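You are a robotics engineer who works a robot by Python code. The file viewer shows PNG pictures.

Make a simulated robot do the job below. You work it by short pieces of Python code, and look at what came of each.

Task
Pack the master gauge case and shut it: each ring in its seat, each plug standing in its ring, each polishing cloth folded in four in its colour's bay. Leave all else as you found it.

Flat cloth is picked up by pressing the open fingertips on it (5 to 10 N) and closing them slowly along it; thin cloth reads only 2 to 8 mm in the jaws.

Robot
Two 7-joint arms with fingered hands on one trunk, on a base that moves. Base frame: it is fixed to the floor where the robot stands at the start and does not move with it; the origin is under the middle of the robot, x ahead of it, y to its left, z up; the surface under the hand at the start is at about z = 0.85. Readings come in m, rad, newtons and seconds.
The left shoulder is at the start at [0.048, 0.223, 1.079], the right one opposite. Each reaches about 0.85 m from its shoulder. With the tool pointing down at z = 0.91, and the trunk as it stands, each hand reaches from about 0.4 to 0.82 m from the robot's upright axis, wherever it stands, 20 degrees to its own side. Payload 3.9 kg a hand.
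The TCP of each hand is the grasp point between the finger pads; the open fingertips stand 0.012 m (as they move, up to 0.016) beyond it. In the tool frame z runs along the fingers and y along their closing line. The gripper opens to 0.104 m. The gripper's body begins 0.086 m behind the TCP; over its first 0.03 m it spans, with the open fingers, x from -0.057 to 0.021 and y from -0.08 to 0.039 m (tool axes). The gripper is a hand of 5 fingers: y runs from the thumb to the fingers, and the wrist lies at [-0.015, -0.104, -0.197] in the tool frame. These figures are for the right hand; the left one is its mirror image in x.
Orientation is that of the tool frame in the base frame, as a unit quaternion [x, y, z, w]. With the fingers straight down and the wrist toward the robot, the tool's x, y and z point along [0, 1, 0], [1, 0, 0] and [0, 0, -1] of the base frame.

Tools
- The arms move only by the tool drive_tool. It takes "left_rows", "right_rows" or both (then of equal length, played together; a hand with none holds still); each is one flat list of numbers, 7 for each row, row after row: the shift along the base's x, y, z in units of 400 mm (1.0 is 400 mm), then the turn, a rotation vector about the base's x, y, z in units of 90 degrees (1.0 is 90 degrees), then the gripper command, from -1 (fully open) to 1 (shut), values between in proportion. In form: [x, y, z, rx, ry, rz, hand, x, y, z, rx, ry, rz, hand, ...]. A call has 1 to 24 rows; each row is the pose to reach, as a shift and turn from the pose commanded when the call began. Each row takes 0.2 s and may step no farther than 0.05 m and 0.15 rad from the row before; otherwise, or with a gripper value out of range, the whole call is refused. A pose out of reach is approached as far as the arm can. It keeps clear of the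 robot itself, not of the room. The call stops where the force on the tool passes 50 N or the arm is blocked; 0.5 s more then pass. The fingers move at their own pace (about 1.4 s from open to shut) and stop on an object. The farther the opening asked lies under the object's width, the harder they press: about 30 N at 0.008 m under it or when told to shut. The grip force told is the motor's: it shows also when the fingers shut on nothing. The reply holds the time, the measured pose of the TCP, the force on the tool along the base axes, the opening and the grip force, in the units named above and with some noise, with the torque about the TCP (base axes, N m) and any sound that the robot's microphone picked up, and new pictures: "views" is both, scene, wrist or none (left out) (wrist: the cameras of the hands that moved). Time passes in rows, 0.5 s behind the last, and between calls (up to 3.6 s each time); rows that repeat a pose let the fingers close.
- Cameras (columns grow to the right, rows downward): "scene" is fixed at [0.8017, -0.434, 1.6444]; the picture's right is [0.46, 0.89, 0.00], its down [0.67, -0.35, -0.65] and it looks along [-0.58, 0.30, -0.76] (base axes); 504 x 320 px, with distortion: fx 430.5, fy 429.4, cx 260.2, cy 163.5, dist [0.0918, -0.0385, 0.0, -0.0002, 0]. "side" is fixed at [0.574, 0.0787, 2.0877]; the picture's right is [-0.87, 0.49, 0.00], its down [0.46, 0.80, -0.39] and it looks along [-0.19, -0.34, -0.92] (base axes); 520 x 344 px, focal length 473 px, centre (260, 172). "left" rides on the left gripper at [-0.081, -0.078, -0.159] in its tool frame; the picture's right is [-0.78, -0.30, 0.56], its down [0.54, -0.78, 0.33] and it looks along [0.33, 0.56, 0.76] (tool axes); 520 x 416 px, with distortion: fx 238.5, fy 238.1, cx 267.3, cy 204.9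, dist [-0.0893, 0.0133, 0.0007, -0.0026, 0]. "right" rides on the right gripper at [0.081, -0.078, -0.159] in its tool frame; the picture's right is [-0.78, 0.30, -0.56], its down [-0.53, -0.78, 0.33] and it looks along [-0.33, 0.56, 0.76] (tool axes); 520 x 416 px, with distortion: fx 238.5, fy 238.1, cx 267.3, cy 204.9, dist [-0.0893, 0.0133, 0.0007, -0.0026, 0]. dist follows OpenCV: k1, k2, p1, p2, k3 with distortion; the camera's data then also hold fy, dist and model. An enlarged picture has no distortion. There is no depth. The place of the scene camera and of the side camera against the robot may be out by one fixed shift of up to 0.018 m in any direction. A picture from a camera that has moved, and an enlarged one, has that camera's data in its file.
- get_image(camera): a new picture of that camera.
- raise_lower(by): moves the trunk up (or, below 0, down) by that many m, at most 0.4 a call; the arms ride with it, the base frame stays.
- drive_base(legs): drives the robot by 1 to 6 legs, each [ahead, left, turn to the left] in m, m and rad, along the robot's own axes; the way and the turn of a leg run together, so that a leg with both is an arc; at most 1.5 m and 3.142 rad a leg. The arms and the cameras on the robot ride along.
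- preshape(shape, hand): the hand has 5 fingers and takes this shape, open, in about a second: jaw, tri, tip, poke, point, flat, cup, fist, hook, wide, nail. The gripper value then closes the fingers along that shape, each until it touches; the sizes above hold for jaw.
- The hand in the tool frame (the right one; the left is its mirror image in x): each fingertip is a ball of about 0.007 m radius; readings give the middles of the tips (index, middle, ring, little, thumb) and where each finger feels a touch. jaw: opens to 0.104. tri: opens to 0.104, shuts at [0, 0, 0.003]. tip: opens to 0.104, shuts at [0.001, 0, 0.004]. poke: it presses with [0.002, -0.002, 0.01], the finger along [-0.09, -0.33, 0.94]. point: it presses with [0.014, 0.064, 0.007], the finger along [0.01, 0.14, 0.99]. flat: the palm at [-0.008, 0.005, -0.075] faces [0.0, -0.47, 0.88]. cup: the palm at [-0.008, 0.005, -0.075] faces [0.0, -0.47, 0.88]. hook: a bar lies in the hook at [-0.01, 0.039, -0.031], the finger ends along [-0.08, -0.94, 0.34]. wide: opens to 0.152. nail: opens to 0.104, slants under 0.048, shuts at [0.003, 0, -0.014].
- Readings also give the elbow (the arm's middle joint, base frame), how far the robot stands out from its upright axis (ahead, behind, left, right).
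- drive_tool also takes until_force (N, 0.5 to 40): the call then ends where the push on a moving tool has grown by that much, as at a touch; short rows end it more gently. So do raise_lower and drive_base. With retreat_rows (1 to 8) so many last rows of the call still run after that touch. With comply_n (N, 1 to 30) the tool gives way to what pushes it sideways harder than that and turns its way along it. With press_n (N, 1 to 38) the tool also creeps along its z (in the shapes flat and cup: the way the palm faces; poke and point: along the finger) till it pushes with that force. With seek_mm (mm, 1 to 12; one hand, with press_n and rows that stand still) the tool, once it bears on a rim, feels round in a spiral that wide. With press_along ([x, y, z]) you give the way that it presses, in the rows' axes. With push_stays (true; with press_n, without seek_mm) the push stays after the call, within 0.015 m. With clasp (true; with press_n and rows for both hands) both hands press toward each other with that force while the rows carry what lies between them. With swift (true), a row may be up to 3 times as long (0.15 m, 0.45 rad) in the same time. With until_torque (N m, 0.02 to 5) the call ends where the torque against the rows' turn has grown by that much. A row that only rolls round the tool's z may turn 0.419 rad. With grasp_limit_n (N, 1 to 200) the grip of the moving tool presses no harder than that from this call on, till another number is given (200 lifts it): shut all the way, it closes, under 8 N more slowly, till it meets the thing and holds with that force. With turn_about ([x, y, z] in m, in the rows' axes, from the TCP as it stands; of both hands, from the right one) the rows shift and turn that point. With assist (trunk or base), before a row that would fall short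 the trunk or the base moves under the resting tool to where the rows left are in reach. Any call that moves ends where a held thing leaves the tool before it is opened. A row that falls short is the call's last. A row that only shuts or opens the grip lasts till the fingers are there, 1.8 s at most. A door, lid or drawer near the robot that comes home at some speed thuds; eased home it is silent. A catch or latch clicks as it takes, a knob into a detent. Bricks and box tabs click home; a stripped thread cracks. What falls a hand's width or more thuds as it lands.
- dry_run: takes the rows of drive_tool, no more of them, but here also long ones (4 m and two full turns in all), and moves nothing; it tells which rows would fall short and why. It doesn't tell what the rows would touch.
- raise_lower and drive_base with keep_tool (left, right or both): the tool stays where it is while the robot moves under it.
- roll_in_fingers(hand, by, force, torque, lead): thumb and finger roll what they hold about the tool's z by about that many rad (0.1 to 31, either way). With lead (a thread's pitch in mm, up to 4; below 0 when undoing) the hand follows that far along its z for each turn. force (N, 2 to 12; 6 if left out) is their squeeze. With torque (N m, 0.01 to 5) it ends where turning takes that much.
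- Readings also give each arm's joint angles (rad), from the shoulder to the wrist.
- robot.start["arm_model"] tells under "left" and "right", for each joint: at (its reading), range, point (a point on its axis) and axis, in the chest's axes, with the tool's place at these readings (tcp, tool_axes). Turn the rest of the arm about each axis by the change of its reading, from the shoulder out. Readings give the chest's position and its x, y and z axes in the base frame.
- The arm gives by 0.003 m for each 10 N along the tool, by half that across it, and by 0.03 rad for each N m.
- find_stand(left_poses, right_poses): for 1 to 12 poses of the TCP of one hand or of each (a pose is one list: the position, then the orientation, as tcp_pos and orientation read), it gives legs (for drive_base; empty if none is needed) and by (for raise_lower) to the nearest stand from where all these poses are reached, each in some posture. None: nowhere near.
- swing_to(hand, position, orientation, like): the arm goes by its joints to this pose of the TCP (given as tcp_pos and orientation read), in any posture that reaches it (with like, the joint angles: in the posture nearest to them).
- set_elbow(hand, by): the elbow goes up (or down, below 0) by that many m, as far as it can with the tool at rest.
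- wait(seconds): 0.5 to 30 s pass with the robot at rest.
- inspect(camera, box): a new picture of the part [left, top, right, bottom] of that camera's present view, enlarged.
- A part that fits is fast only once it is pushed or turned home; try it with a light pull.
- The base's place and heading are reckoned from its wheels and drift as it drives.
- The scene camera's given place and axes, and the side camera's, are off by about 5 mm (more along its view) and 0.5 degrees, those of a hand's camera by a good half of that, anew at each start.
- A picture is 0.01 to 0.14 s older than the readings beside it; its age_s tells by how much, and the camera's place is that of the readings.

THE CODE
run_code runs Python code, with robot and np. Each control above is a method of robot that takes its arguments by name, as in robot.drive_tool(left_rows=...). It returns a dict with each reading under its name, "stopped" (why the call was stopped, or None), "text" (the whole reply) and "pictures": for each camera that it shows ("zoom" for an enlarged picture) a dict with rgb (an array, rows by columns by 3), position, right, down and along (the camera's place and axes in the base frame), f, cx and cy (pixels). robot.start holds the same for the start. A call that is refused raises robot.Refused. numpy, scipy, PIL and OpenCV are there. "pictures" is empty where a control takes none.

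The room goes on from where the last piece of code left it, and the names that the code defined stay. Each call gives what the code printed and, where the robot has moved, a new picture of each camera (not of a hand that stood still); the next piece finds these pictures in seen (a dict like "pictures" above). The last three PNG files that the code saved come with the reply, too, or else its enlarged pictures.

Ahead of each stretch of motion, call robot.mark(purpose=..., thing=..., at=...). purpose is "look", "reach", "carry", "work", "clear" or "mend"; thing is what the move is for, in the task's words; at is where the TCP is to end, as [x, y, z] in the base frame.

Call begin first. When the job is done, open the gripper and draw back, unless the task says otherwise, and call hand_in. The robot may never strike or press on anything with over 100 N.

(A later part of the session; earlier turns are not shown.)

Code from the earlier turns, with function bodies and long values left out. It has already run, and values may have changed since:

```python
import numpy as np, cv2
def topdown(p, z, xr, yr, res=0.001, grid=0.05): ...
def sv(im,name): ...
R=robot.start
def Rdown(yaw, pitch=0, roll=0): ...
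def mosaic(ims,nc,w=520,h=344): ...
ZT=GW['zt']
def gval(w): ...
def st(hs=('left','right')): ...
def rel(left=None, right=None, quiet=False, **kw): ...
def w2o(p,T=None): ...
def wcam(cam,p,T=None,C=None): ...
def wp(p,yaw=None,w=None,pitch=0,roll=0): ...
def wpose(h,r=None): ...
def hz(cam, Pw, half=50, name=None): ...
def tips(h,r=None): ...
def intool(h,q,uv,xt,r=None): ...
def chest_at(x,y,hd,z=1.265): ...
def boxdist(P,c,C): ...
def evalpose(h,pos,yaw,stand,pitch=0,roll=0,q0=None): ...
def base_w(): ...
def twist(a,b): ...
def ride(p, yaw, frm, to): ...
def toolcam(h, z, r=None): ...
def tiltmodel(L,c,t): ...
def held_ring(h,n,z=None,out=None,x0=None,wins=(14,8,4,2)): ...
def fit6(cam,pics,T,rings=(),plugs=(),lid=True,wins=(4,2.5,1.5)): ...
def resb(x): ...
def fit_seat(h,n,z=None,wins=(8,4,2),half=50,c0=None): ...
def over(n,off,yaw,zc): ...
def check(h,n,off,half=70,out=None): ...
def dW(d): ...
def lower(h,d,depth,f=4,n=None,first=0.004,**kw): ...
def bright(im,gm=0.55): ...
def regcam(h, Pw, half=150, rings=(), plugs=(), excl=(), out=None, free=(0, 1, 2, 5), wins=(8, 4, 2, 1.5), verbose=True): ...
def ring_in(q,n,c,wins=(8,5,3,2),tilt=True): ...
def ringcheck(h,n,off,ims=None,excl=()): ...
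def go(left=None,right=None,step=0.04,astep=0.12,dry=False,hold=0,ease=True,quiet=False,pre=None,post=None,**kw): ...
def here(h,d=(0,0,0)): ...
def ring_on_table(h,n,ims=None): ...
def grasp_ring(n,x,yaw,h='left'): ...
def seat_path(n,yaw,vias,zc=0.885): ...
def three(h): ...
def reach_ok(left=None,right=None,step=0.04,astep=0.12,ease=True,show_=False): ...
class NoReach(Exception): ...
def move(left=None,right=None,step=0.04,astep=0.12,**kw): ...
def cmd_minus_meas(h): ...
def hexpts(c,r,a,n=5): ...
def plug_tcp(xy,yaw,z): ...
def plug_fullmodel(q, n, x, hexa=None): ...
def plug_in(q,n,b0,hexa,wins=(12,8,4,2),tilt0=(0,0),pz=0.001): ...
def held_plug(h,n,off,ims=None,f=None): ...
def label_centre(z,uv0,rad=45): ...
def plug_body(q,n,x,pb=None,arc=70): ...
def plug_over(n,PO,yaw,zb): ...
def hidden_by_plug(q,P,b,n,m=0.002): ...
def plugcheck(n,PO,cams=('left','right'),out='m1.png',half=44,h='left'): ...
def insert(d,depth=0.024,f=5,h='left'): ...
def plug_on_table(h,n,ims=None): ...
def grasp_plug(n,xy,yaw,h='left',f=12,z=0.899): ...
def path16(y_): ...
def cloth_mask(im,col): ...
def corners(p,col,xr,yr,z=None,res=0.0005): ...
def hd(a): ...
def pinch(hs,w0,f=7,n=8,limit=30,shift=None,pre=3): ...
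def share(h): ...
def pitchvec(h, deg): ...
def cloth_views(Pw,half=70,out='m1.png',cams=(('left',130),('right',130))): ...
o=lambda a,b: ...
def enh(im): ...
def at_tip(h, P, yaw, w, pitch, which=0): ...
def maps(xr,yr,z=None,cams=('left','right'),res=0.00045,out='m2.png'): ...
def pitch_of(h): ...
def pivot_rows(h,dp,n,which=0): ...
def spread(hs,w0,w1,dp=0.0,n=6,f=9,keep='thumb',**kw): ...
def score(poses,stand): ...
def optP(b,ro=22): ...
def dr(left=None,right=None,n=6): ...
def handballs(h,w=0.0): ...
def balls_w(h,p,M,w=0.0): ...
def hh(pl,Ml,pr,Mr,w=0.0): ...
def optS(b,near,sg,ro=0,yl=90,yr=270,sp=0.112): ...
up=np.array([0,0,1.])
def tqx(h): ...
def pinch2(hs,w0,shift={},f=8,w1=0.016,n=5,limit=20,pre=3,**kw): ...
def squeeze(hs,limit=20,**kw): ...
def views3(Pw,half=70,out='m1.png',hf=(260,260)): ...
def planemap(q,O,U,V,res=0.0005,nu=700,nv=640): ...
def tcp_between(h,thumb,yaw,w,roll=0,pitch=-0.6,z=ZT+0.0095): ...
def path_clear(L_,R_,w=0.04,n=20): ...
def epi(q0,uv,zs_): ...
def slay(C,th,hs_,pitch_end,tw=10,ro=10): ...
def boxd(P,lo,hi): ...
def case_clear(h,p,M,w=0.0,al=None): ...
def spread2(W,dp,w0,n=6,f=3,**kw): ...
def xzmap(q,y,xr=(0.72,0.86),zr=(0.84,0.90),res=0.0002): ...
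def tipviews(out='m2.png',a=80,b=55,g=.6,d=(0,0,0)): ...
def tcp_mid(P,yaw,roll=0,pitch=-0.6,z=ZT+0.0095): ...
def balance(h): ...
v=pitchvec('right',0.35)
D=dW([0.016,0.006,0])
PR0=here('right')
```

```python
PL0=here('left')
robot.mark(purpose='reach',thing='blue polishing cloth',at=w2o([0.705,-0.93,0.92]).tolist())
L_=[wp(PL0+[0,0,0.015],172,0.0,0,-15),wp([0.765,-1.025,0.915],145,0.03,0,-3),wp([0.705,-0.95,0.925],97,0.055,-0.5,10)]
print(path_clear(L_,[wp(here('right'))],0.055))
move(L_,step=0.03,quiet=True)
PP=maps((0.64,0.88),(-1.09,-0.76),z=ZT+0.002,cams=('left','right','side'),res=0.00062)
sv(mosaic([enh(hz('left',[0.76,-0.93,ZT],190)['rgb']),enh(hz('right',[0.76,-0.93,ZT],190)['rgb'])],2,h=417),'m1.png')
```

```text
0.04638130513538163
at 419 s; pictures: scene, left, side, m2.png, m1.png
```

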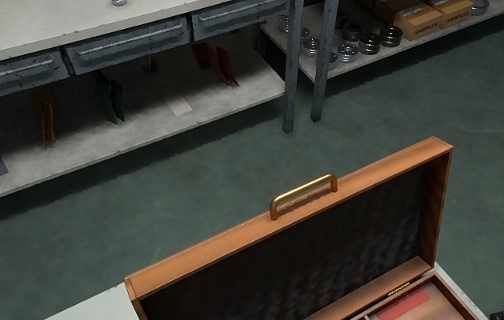

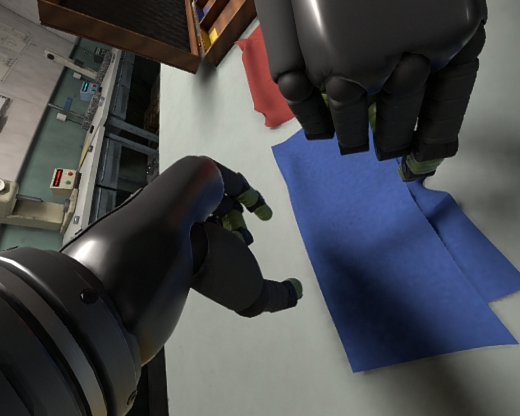

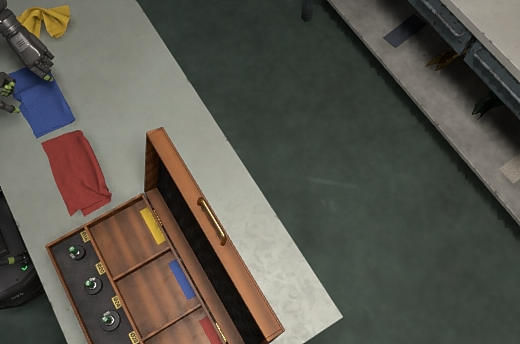

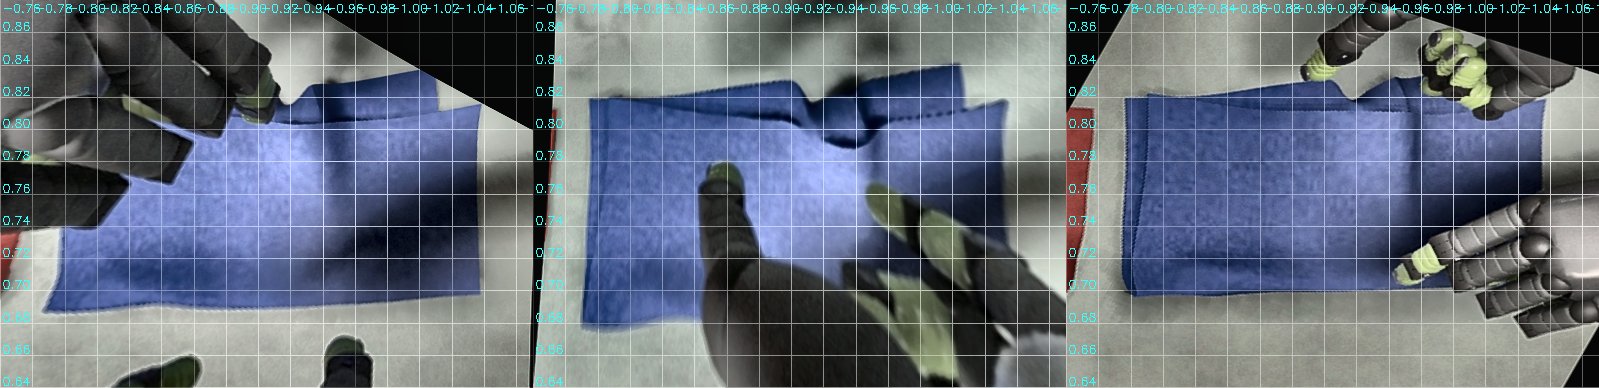

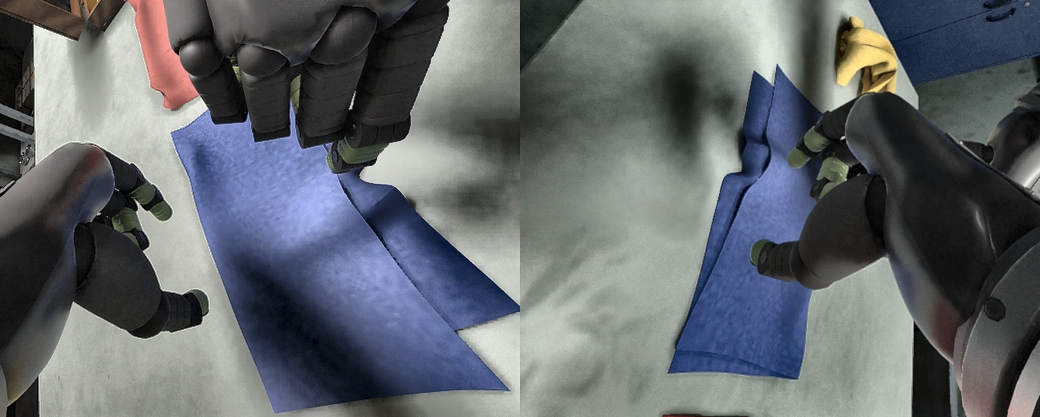

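```python
w0=0.055
for rl,rr in((5,-25),(8,-25),(10,-25),(10,-28),(5,-22),(15,-30)):
    print(rl,rr,[round(hh(tcp_mid((0.709,-0.924),90,rl),Rdown(90,0,rl),tcp_mid((0.797,-0.9215),270,rr),Rdown(270,0,rr),w),3) for w in(w0,0)])
rl,rr=6,-25
TL=tcp_mid((0.709,-0.924),90,rl);TR=tcp_mid((0.797,-0.9215),270,rr)
print(evalpose('left',TL,90,(1.253,-0.886,180.8),0,rl),evalpose('right',TR,270,(1.253,-0.886,180.8),0,rr))
L_=[wp(TL+[0,-0.004,0.03],91,w0,-0.6,rl),wp(TL+0.002*up,90,w0,-0.6,rl)];R_=[wp(TR+[0.004,0.004,0.03],268,w0,-0.6,rr),wp(TR+0.002*up,270,w0,-0.6,rr)]
c_=path_clear(L_,R_,w0);print(c_)
robot.mark(purpose='reach',thing='blue polishing cloth',at=w2o(TR).tolist())
if c_>0.012:
    move(L_,R_,step=0.018,quiet=True)
    for h in('left','right'):share(h);print(h,tips(h)[[0,4]].round(4),pitch_of(h))
    views3([0.76,-0.92,0.86],60,hf=(200,200))
```

```text
5 -25 [np.float64(0.042), np.float64(0.042)]
8 -25 [np.float64(0.037), np.float64(0.037)]
10 -25 [np.float64(0.033), np.float64(0.033)]
10 -28 [np.float64(0.037), np.float64(0.037)]
5 -22 [np.float64(0.038), np.float64(0.038)]
15 -30 [np.float64(0.029), np.float64(0.029)]
{'q': array([ 0.95,  0.24, -1.  ,  0.98,  1.4 , -1.13, -1.18]), 'err': np.float64(0.0001), 'ext': np.float64(0.575), 'self': np.float64(0.123), 'lim': np.float64(0.64), 'elbow': array([ 0.98, -1.18,  1.09])} {'q': array([ 1.31,  0.41, -1.94,  1.65,  0.77, -0.44,  0.03]), 'err': np.float64(0.0001), 'ext': np.float64(0.457), 'self': np.float64(0.145), 'lim': np.float64(0.63), 'elbow': array([ 0.94, -0.56,  1.18])}
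0.0394466796596942
left F tool [-0.1 -0.4  0.1] torque tool [-0.012  0.01   0.019] tips z [0.8599 0.8625] [-0.0005, 0.0335, 0.0046] [-0.0012, -0.0363, 0.0025] None
left [[ 0.7103 -0.8911  0.8599]
 [ 0.7118 -0.9609  0.8625]] -0.43241039372346546
right F tool [0.4 0.5 0.5] torque tool [0.023 0.03  0.022] tips z [0.8641 0.8656] [0.0004, 0.0334, 0.0039] [0.0002, -0.0354, 0.0032] None
right [[ 0.7975 -0.9529  0.8641]
 [ 0.7979 -0.8842  0.8656]] -0.6184353730886092
at 421 s; pictures: scene, right, left, side, m1.png
```

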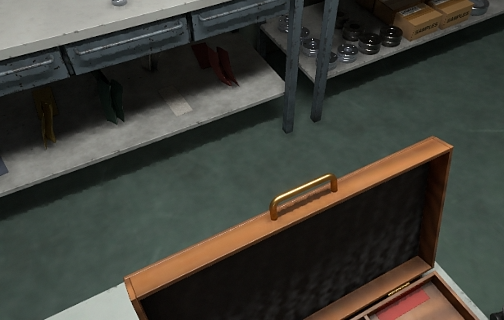

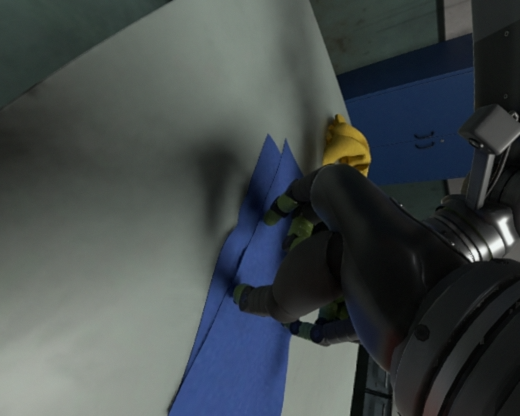

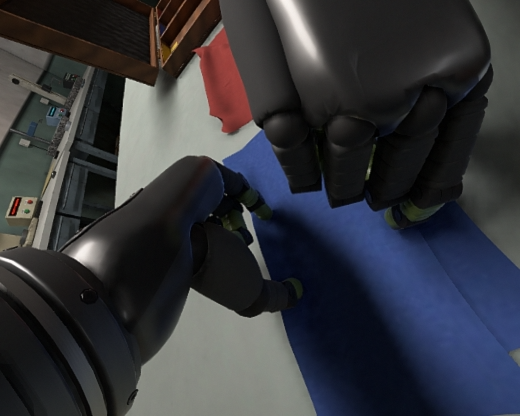

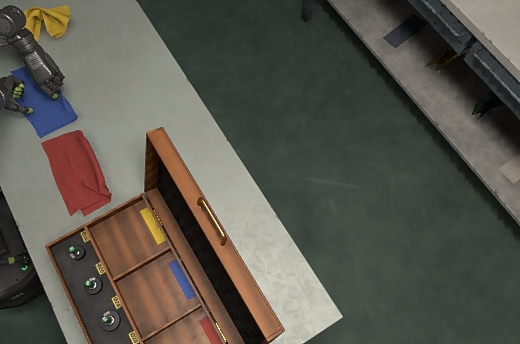

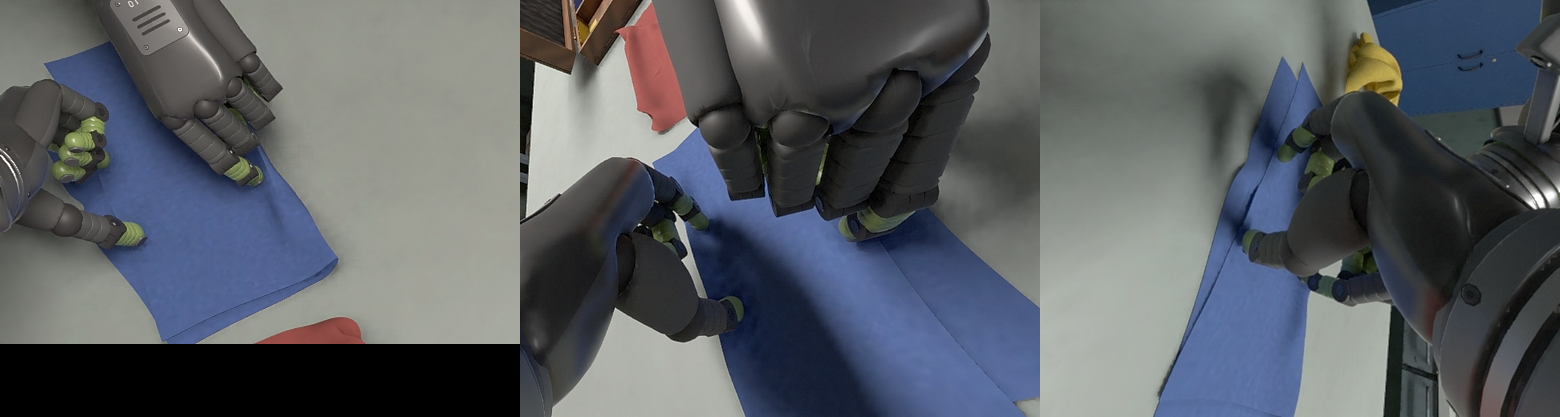

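```python
def pinch3(off,w0,f=8,w1=0.018,n=6,pre=3,limit=20):
    rows={}
    for h,d in off.items():
        s=tuple(dW(d));rows[h]=[s+(gval(w0),)]*pre+[s+(gval(w0+(w1-w0)*(k+1)/n),) for k in range(n)]
    r=rel(**rows,press_n=f,grasp_limit_n=limit,quiet=True,press_along=[0,0,-1])
    for h in off: share(h);print(h,wpose(h)[0].round(4),'w',R[h+'_gripper_width'])
pinch3({'left':(0,0.001,-0.001),'right':(0,-0.003,-0.004)},w0)
PP=maps((0.64,0.88),(-1.09,-0.76),z=ZT+0.002,cams=('left','right','side'),res=0.00062)
tipviews(out='m1.png',a=90,b=70)
```

```text
left F tool [ -0.3  -0.1 -11.1] torque tool [-0.018 -0.019 -0.022] tips z [0.8598 0.8593] [-0.0005, 0.011, 0.0019] [-0.0014, -0.0137, 0.0025] [[-0.0034, 0.0121, 0.0106], None, None, None, [-0.0036, -0.0153, 0.011]]
left [ 0.7115 -0.9233  0.8618] w 0.0166
right F tool [-3.1 -0.3 -9. ] torque tool [-0.032  0.002  0.026] tips z [0.8596 0.8607] [0.0012, 0.009, 0.0018] [-0.0013, -0.0087, 0.0019] [[0.0032, 0.0097, 0.0105], None, None, None, [0.0034, -0.0118, 0.0116]]
right [ 0.7999 -0.9247  0.8618] w 0.0137
at 426 s; pictures: scene, right, left, side, m2.png, m1.png
```

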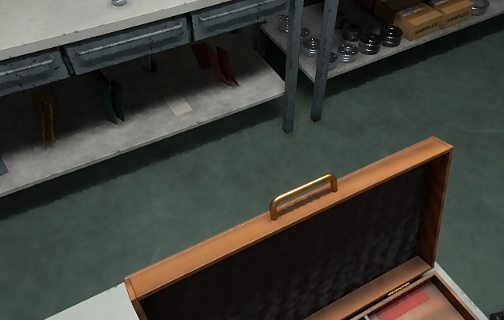

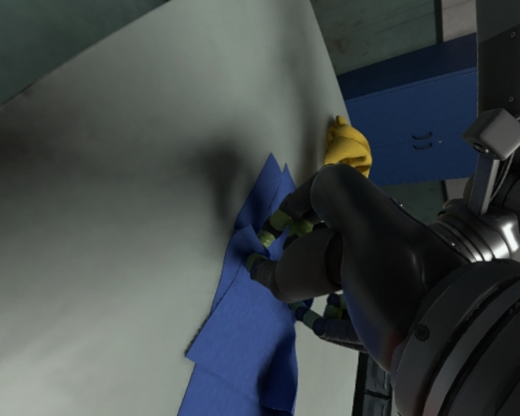

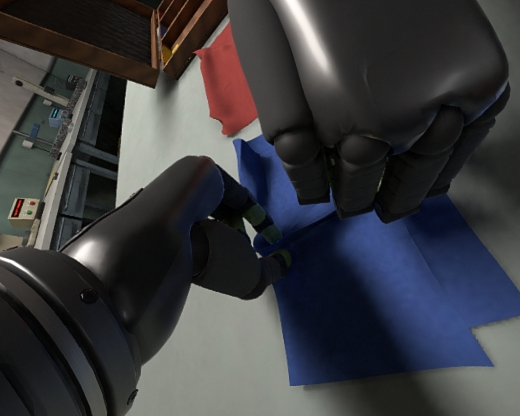

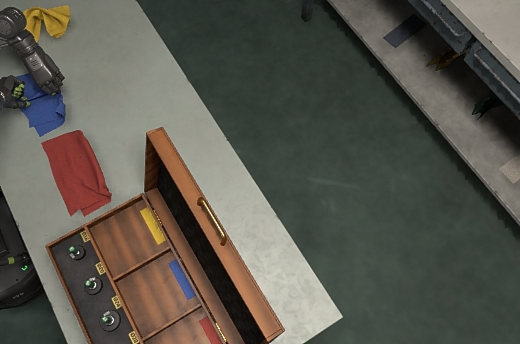

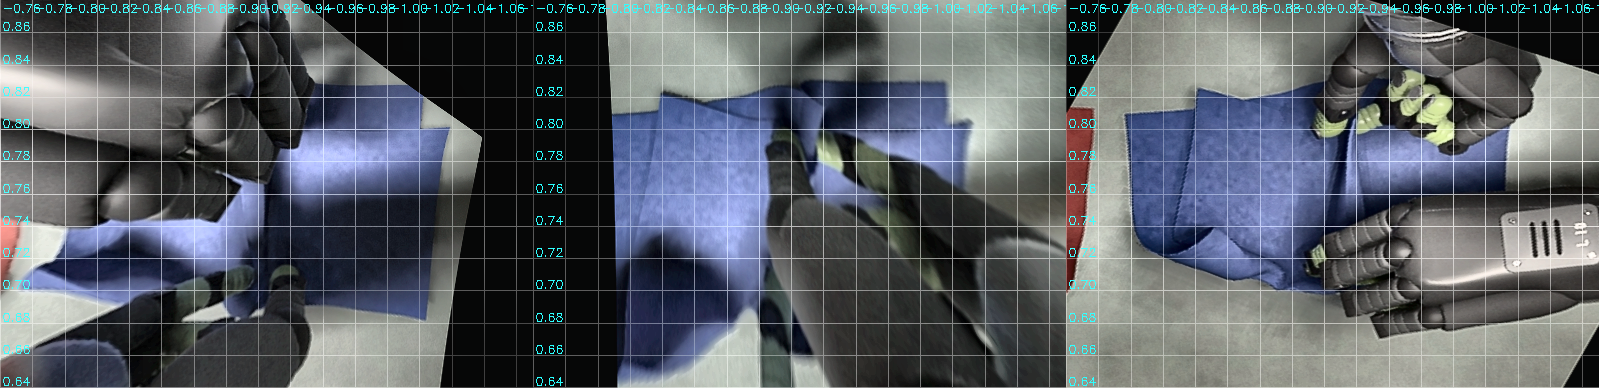

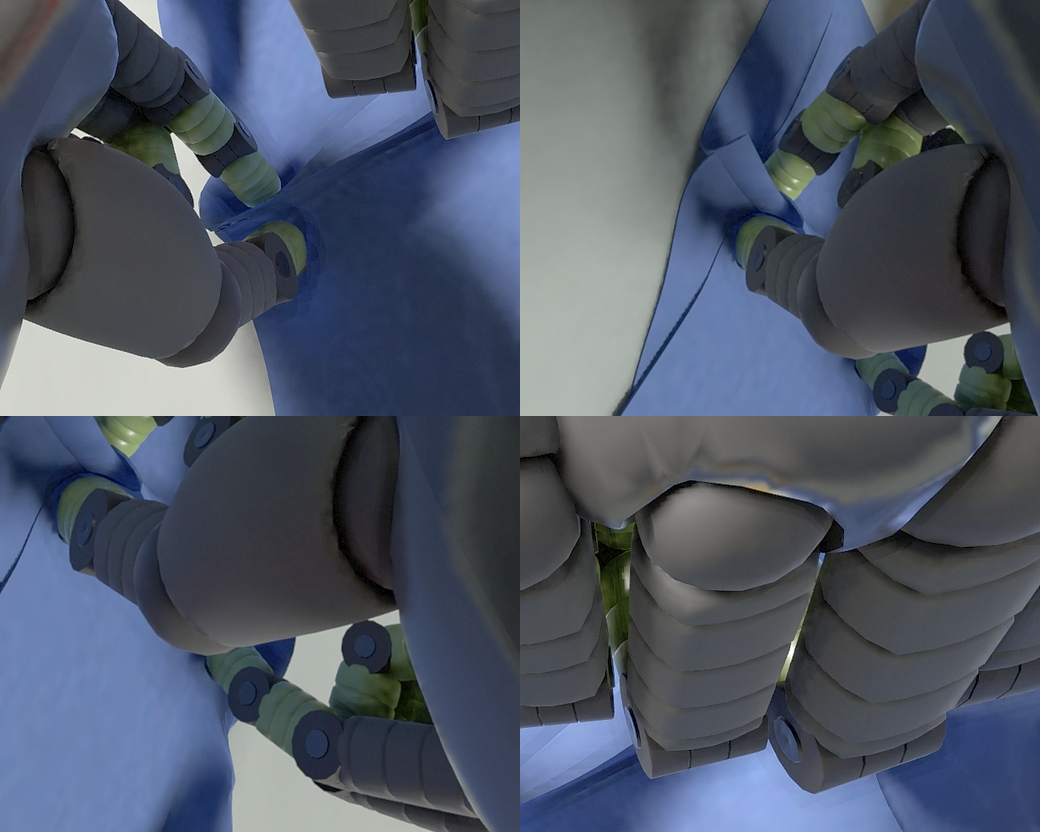

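```python
PL0,PR0=here('left'),here('right')
robot.mark(purpose='mend',thing='blue polishing cloth',at=w2o(PR0+[0.03,0.02,0.06]).tolist())
L_=[wp(PL0+[0,0,0.006],90,0.022,-0.6,rl),wp(PL0+[0,0,0.04],92,0.034,-0.6,rl),wp(PL0+[-0.015,-0.03,0.075],120,0.034,-0.6,0)]
R_=[wp(PR0+[0,0,0.006],270,0.022,-0.6,rr),wp(PR0+[0.005,0,0.04],270,0.034,-0.6,rr),wp(PR0+[0.03,0.03,0.07],268,0.04,-0.6,rr)]
print(path_clear(L_,R_,0.04))
move(L_,R_,step=0.018,quiet=True)
PP=maps((0.64,0.88),(-1.09,-0.76),z=ZT+0.002,cams=('left','right','side'),res=0.00062)
sv(mosaic([enh(hz('left',[0.76,-0.92,ZT],150)['rgb']),enh(hz('right',[0.76,-0.92,ZT],150)['rgb']),enh(hz('side',[0.76,-0.92,ZT],50)['rgb'])],3,h=417),'m1.png')
```

```text
0.04021814631746763
at 429 s; pictures: scene, right, left, side, m2.png, m1.png
```

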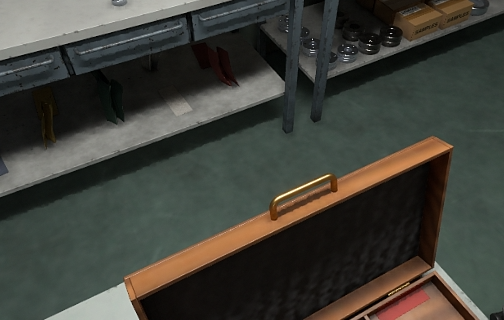

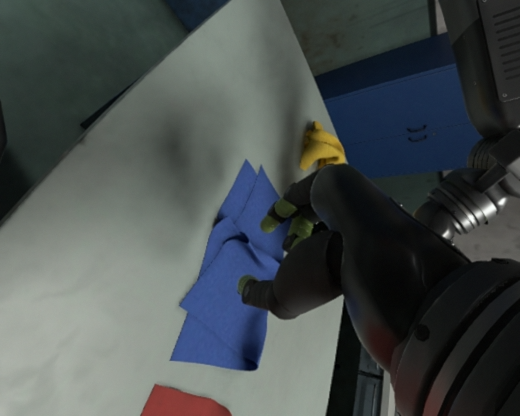

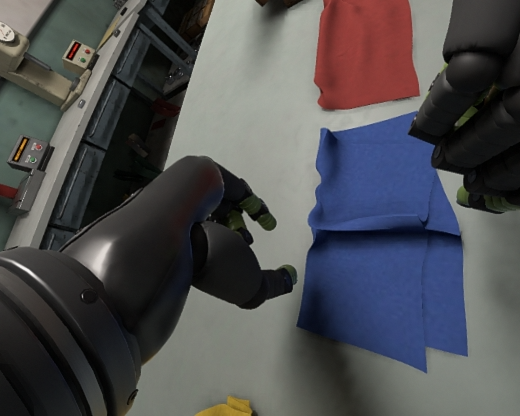

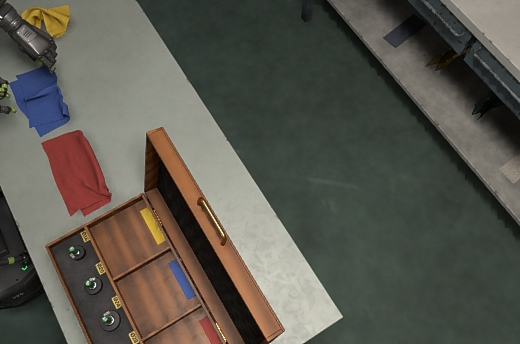

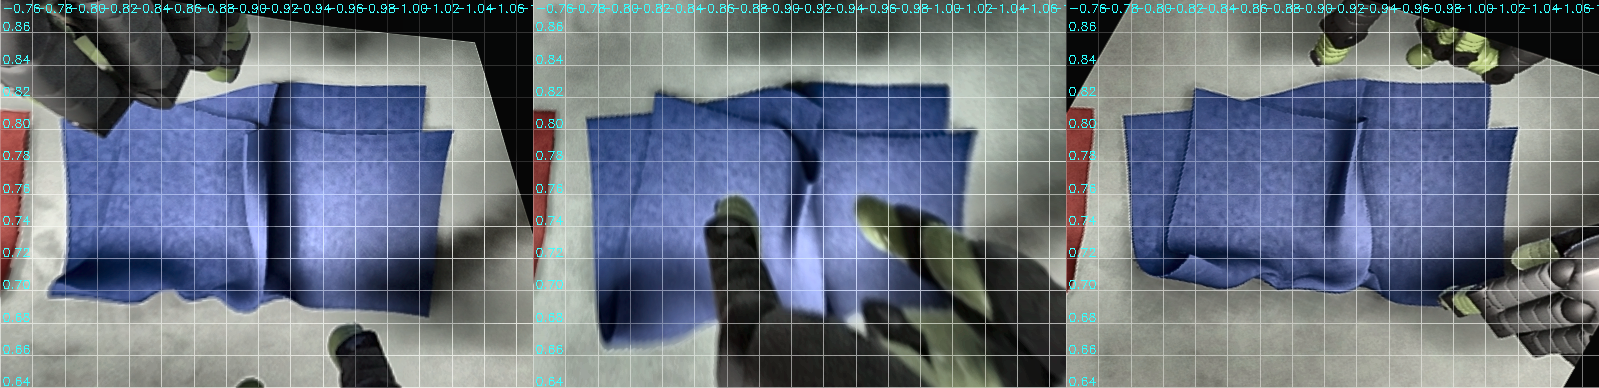

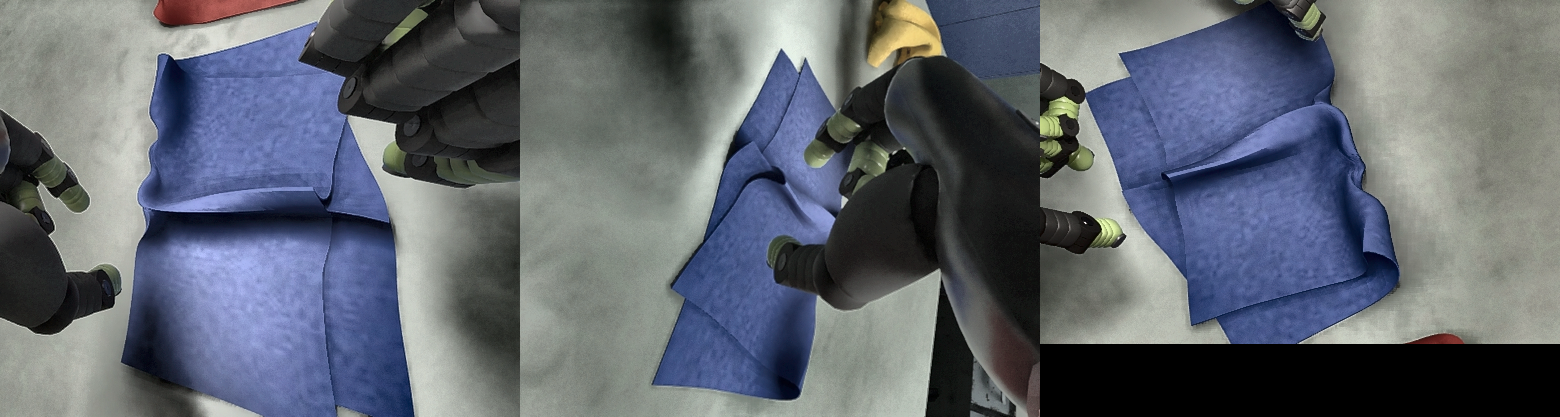

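```python
ZZ={'l':hz('left',[0.715,-0.915,ZT+0.015],60),'r':hz('right',[0.80,-0.915,ZT+0.01],60),'s':hz('side',[0.75,-0.915,ZT+0.01],28)}
sv(mosaic([enh(z['rgb']) for z in ZZ.values()],3,h=417),'m1.png')
Q={k:wcam({'l':'left','r':'right','s':'side'}[k],z) for k,z in ZZ.items()}
ims=[]
for z_ in(0.865,0.875,0.885):
    ims.append(np.hstack([enh(topdown(Q[k],z_,(0.67,0.76),(-0.96,-0.87),0.00025,0.01)) for k in('l','s')]))
sv(np.vstack(ims),'m2.png')
```

```text
at 429 s; pictures: m1.png, m2.png
```

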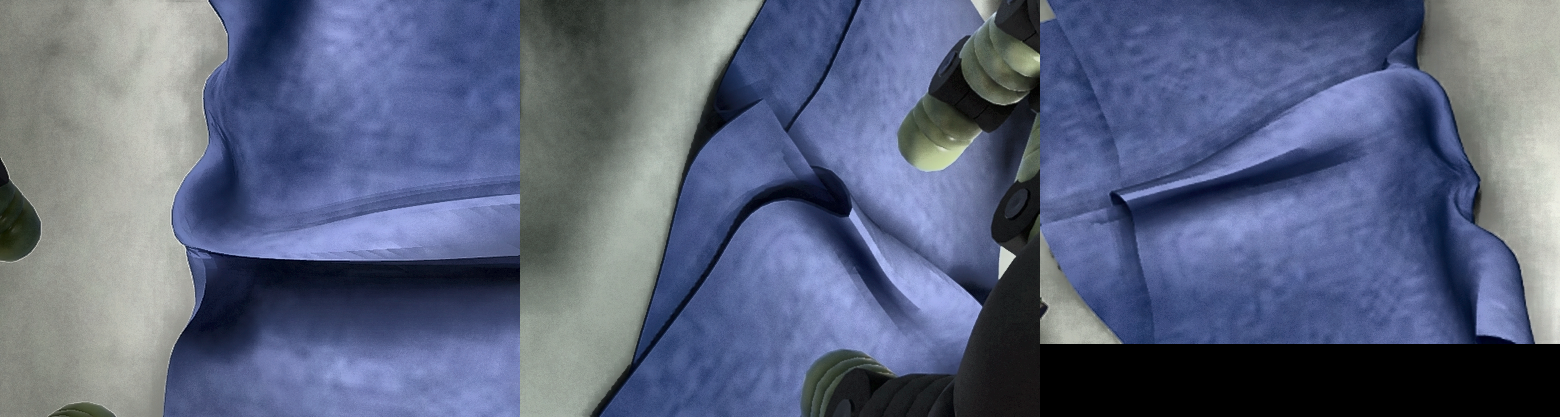

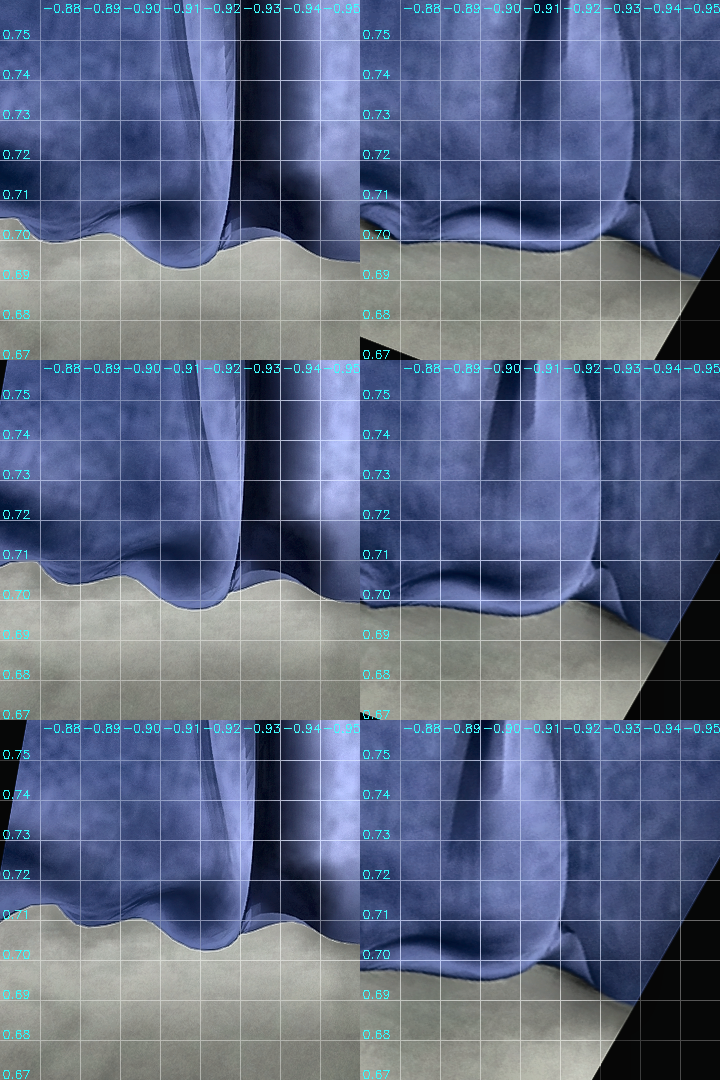

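```python
wl,wr=0.032,0.036
TL=tcp_mid((0.717,-0.925),90,8,0,z=0.8665);TR=tcp_mid((0.8175,-0.9155),270,-20)
L_=[wp(TL+[-0.002,-0.006,0.032],96,wl,0,6),wp(TL,90,wl,0,8)];R_=[wp(TR+[0.004,0.004,0.032],269,wr,-0.6,-21),wp(TR+0.001*up,270,wr,-0.6,-20)]
c_=path_clear(L_,R_,wr);print(c_)
robot.mark(purpose='reach',thing='blue polishing cloth',at=w2o(TR).tolist())
move(L_,R_,step=0.018,quiet=True)
for h in('left','right'):share(h);print(h,tips(h)[[0,4]].round(4),pitch_of(h))
sv(mosaic([enh(hz('left',here('left'),80)['rgb']),enh(hz('right',here('right'),80)['rgb']),enh(hz('side',[0.77,-0.915,ZT],35)['rgb'])],3,h=417),'m1.png')
```

```text
0.0416826070976188
left F tool [-0.3  0.3  0.3] torque tool [-0.017  0.011 -0.023] tips z [0.8667 0.867 ] [0.0003, 0.0235, 0.0037] [-0.0009, -0.0241, 0.0032] None
left [[ 0.7156 -0.9013  0.8667]
 [ 0.7166 -0.9489  0.867 ]] -0.062260958938136594
right F tool [-0.1  0.1 -0.5] torque tool [-0.028 -0.018  0.042] tips z [0.8588 0.8605] [-0.0002, 0.0258, 0.0042] [-0.0001, -0.0266, 0.003] None
right [[ 0.8153 -0.942   0.8588]
 [ 0.8158 -0.8897  0.8605]] -0.6364274251276391
at 431 s; pictures: scene, right, left, side, m1.png
```

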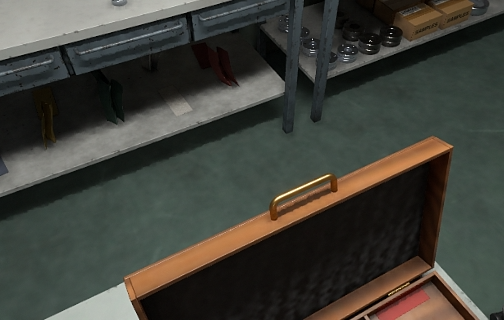

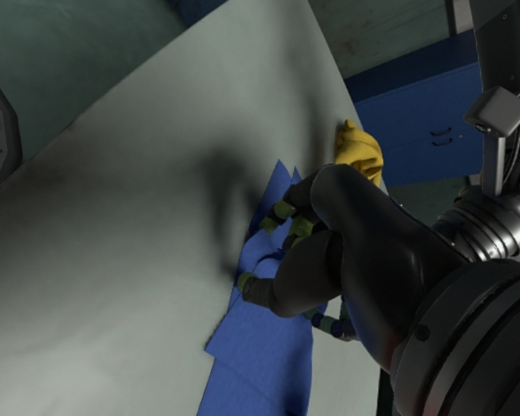

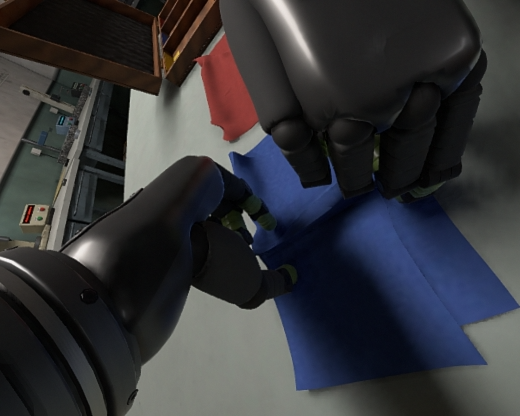

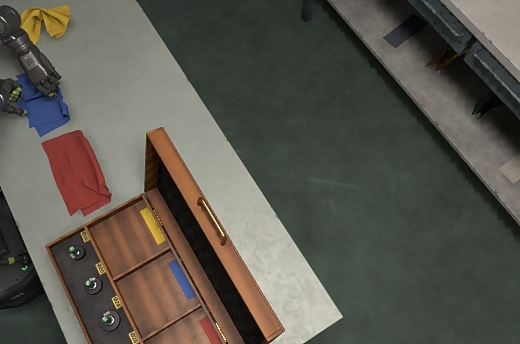

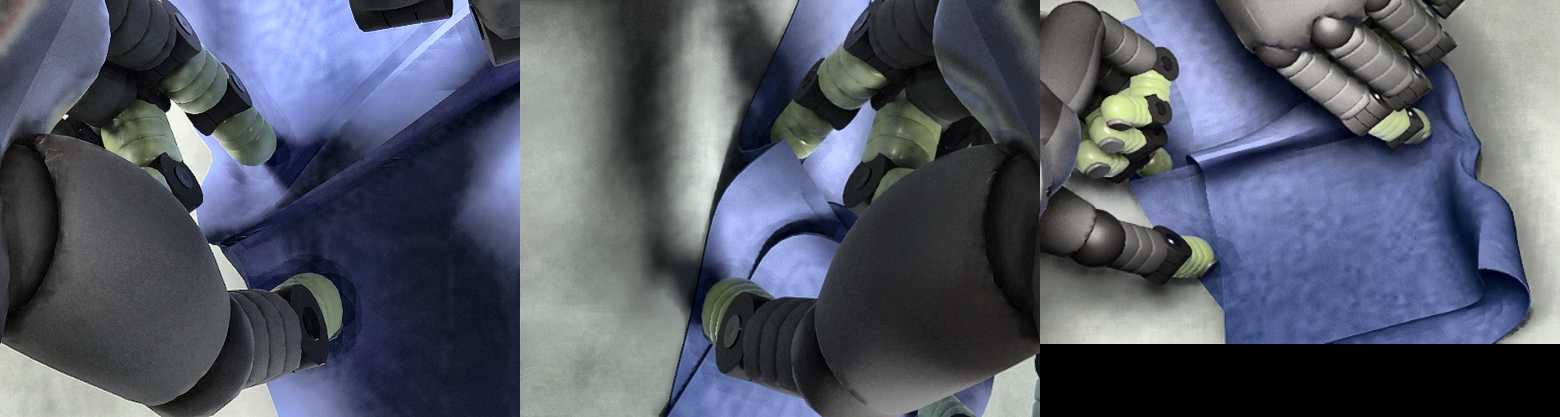

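```python
rel(left=[(0,0,-0.002,gval(w)) for w in(0.022,0.012,0.004)]+[(0,0,-0.002,1.0)],grasp_limit_n=15,quiet=True)
share('left');print(R['left_gripper_width'],R['left_grip_force'])
pinch3({'right':(0.0015,0.001,0)},wr,f=7,n=4,pre=2)
sv(mosaic([enh(hz('left',here('left'),80)['rgb']),enh(hz('right',here('right'),80)['rgb']),enh(hz('side',[0.77,-0.915,ZT],45)['rgb'])],3,h=417),'m1.png')
PP=maps((0.64,0.88),(-1.09,-0.76),z=ZT+0.002,cams=('left','right','side'),res=0.00062)
```

```text
left F tool [ 0.2  0.1 -0.4] torque tool [ 0.006  0.03  -0.03 ] tips z [0.8647 0.8676] [-0.0093, 0.0036, 0.0022] [0.0032, -0.0035, 0.0011] None
0.0047 14.9
STOPPED: stopped in row 4 (right hand): the held thing left the tool; the commanded pose is now the measured one
right F tool [-2.4 -1.2 -6.5] torque tool [-0.043  0.031 -0.006] tips z [0.8591 0.8599] [-0.0002, 0.0192, 0.0034] [-0.0001, -0.0266, 0.003] [[0.0031, 0.022, 0.0119], None, None, None, [0.0025, -0.0287, 0.0119]]
right [ 0.8177 -0.9152  0.8624] w 0.0284
at 435 s; pictures: scene, right, left, side, m1.png, m2.png
```

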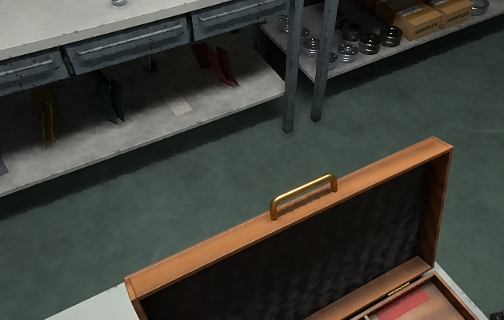

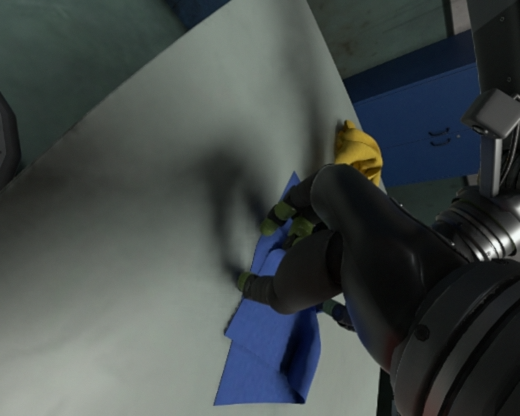

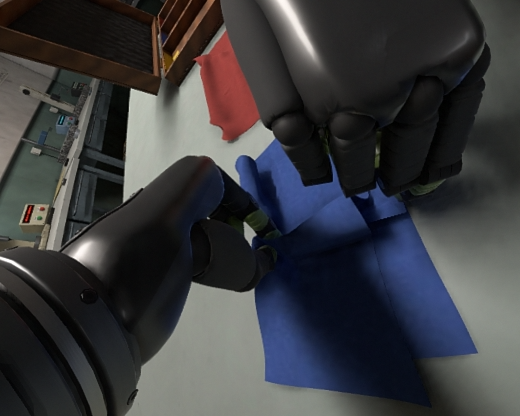

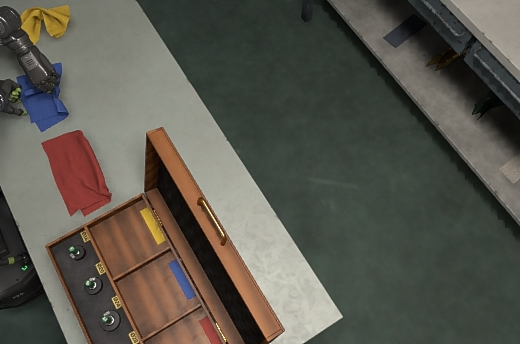

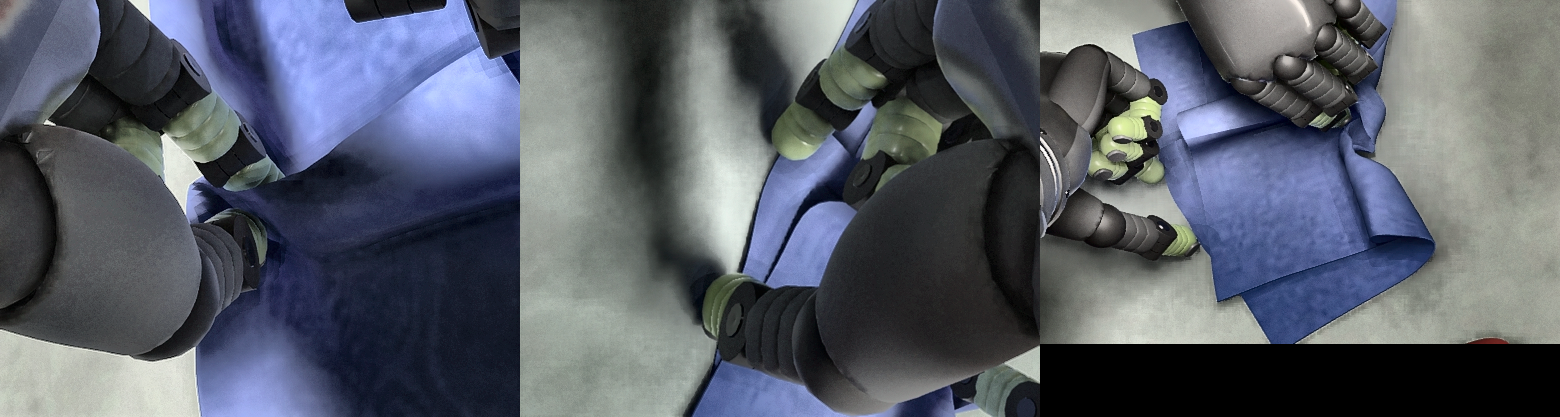

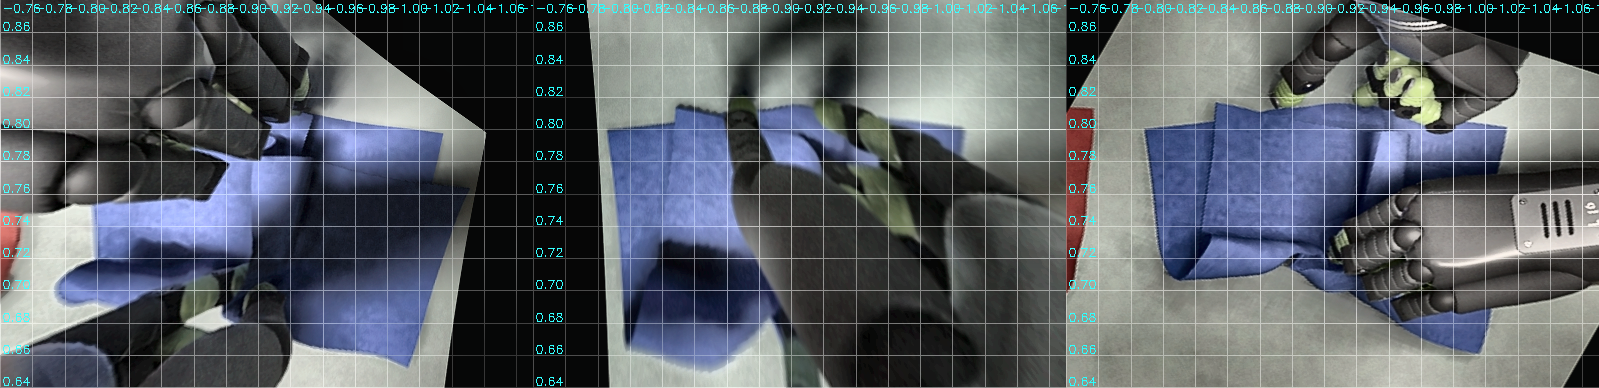

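```python
st()
views3([0.76,-0.93,0.86],half=90,out='m1.png',hf=(200,200))
PP=maps((0.60,0.90),(-1.12,-0.74),cams=('left','right','side'),res=0.0007,out='m2.png')
a=robot.get_image(camera='side')['pictures']['side'];b=robot.get_image(camera='scene')['pictures']['scene']
sv(np.hstack([cv2.resize(bright(a['rgb'],.8),None,fx=1.5,fy=1.5),cv2.resize(bright(b['rgb'],.8),(780,516))]),'m3.png')
```

```text
left tcp [ 0.7498 -0.9254  0.8666] yaw 87.5 z [-0.14   0.005 -0.99 ] F [-0.4, -0.1, 0.2] w 0.0025 grip 14.8 elbow [1.0004, -1.2125, 1.0947] q [0.963, 0.321, -1.096, 1.114, 1.438, -1.056, -1.103]
right tcp [ 0.8516 -0.9198  0.8624] yaw -92.4 z [-0.344  0.023 -0.939] F [0.0, 1.1, 6.9] w 0.0284 grip 0.1 elbow [1.0501, -0.552, 1.0739] q [0.866, 0.459, -1.328, 1.698, 0.902, -0.833, -0.497]
left_mean force: [-0.01, 0.08, 0.32] | right_mean force: [0.45, -0.41, 4.59] | right_touch: [[0.0031, 0.022, 0.0119], -, -, -, [0.0025, -0.0287, 0.0119]] | right joints allow a turn about the tool's z of: [1.92, -3.142] | robot x, y, heading: [1.2878, -0.9076, 3.116] | chest position: [1.3137, -0.9115, 1.2656] | stopped in row 4 (right hand): the held thing left the tool; the commanded pose is now the measured one
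at 435 s; pictures: m1.png, m2.png, m3.png
```

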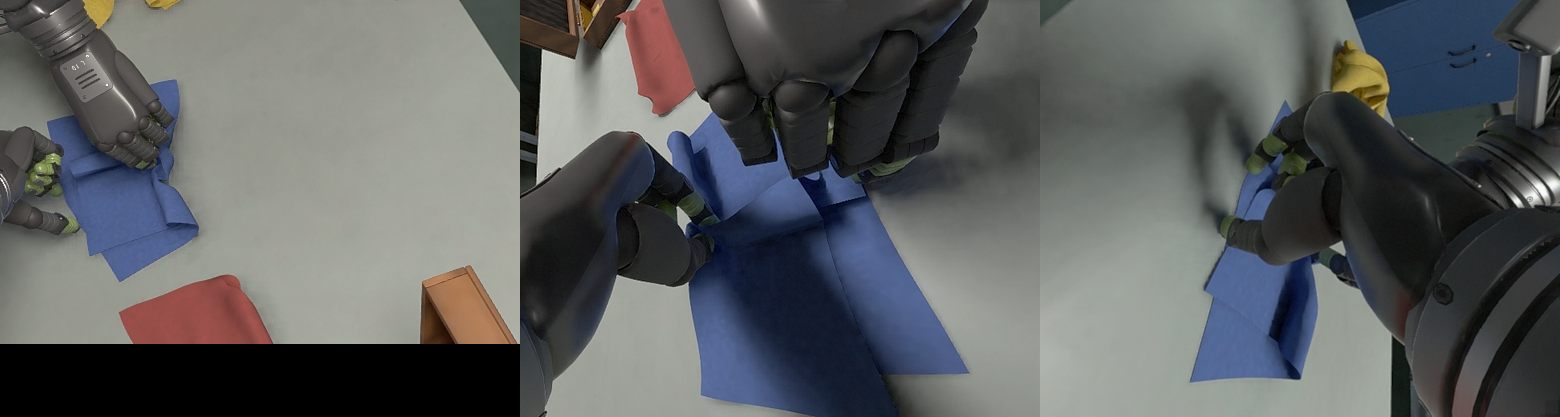

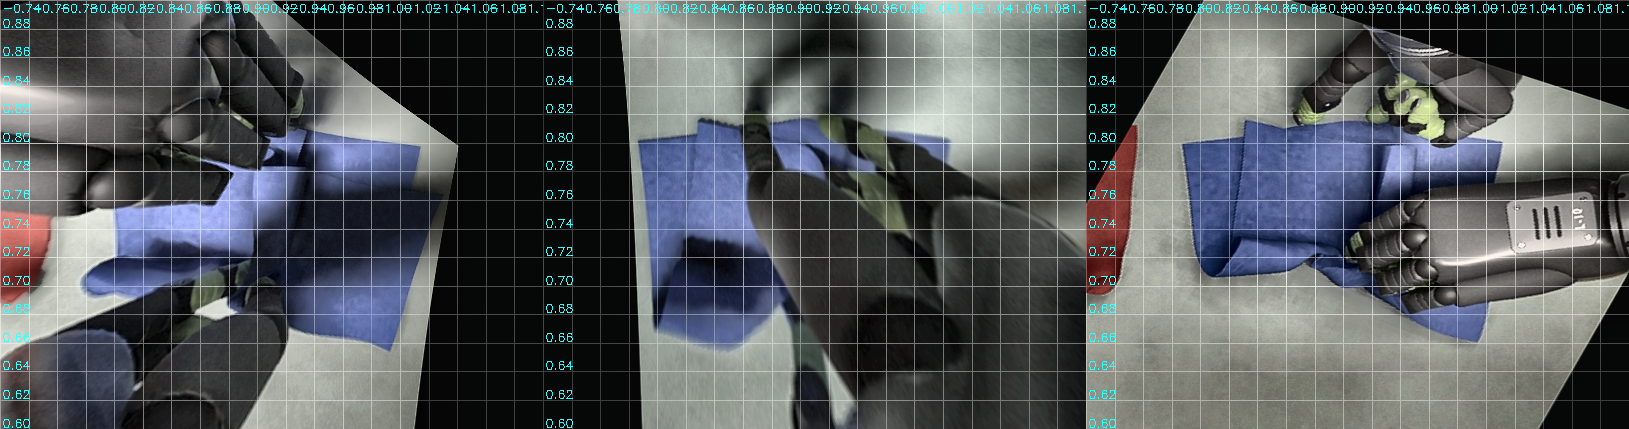

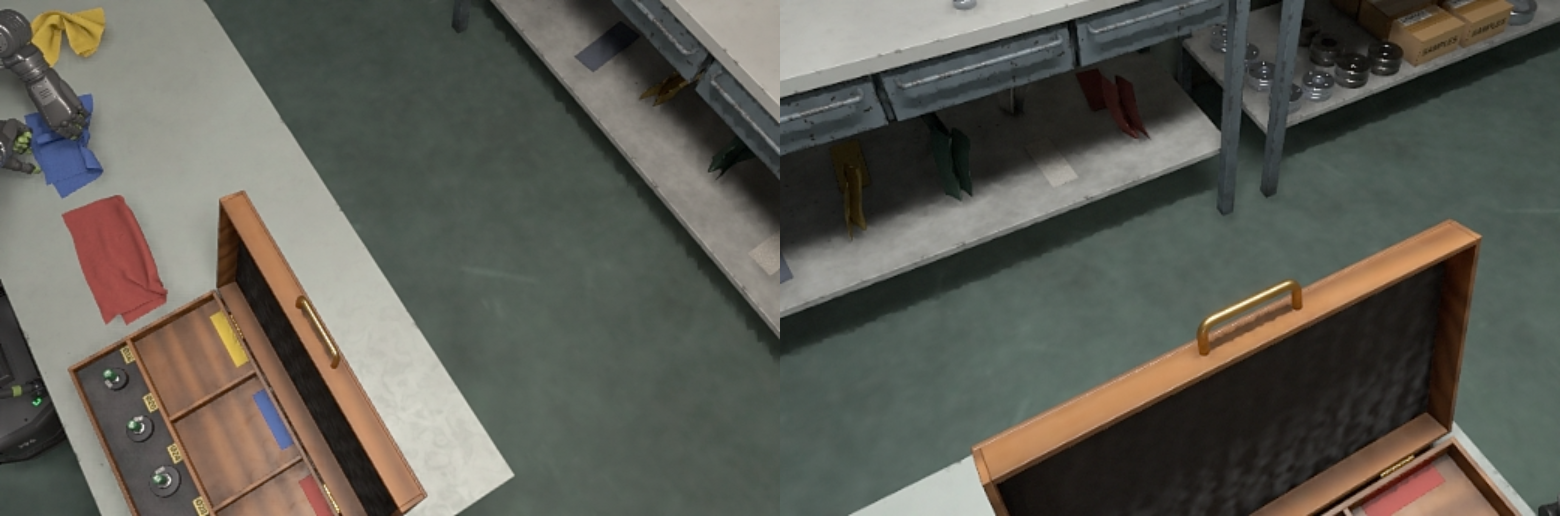

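```python
print(tips('right').round(4));print(tips('left').round(4))
P=[0.80,-0.92,0.856]
ims=[cv2.resize(enh(bright(hz(c,P,f_)['rgb'],.7)),(780,624)) for c,f_ in (('left',70),('right',70))]
sv(np.hstack(ims),'m1.png')
z=hz('side',[0.76,-0.92,0.855],50);sv(cv2.resize(enh(bright(z['rgb'],.7)),None,fx=2,fy=2),'m2.png')
```

```text
[[ 0.8163 -0.9343  0.8591]
 [ 0.826  -0.9115  0.9115]
 [ 0.8132 -0.9095  0.9228]
 [ 0.8051 -0.9074  0.9329]
 [ 0.8166 -0.8885  0.8599]]
[[ 0.7179 -0.9194  0.8639]
 [ 0.7159 -0.9263  0.9264]
 [ 0.7001 -0.9289  0.9343]
 [ 0.6891 -0.9299  0.9423]
 [ 0.7082 -0.9275  0.8686]]
at 435 s; pictures: m1.png, m2.png
```

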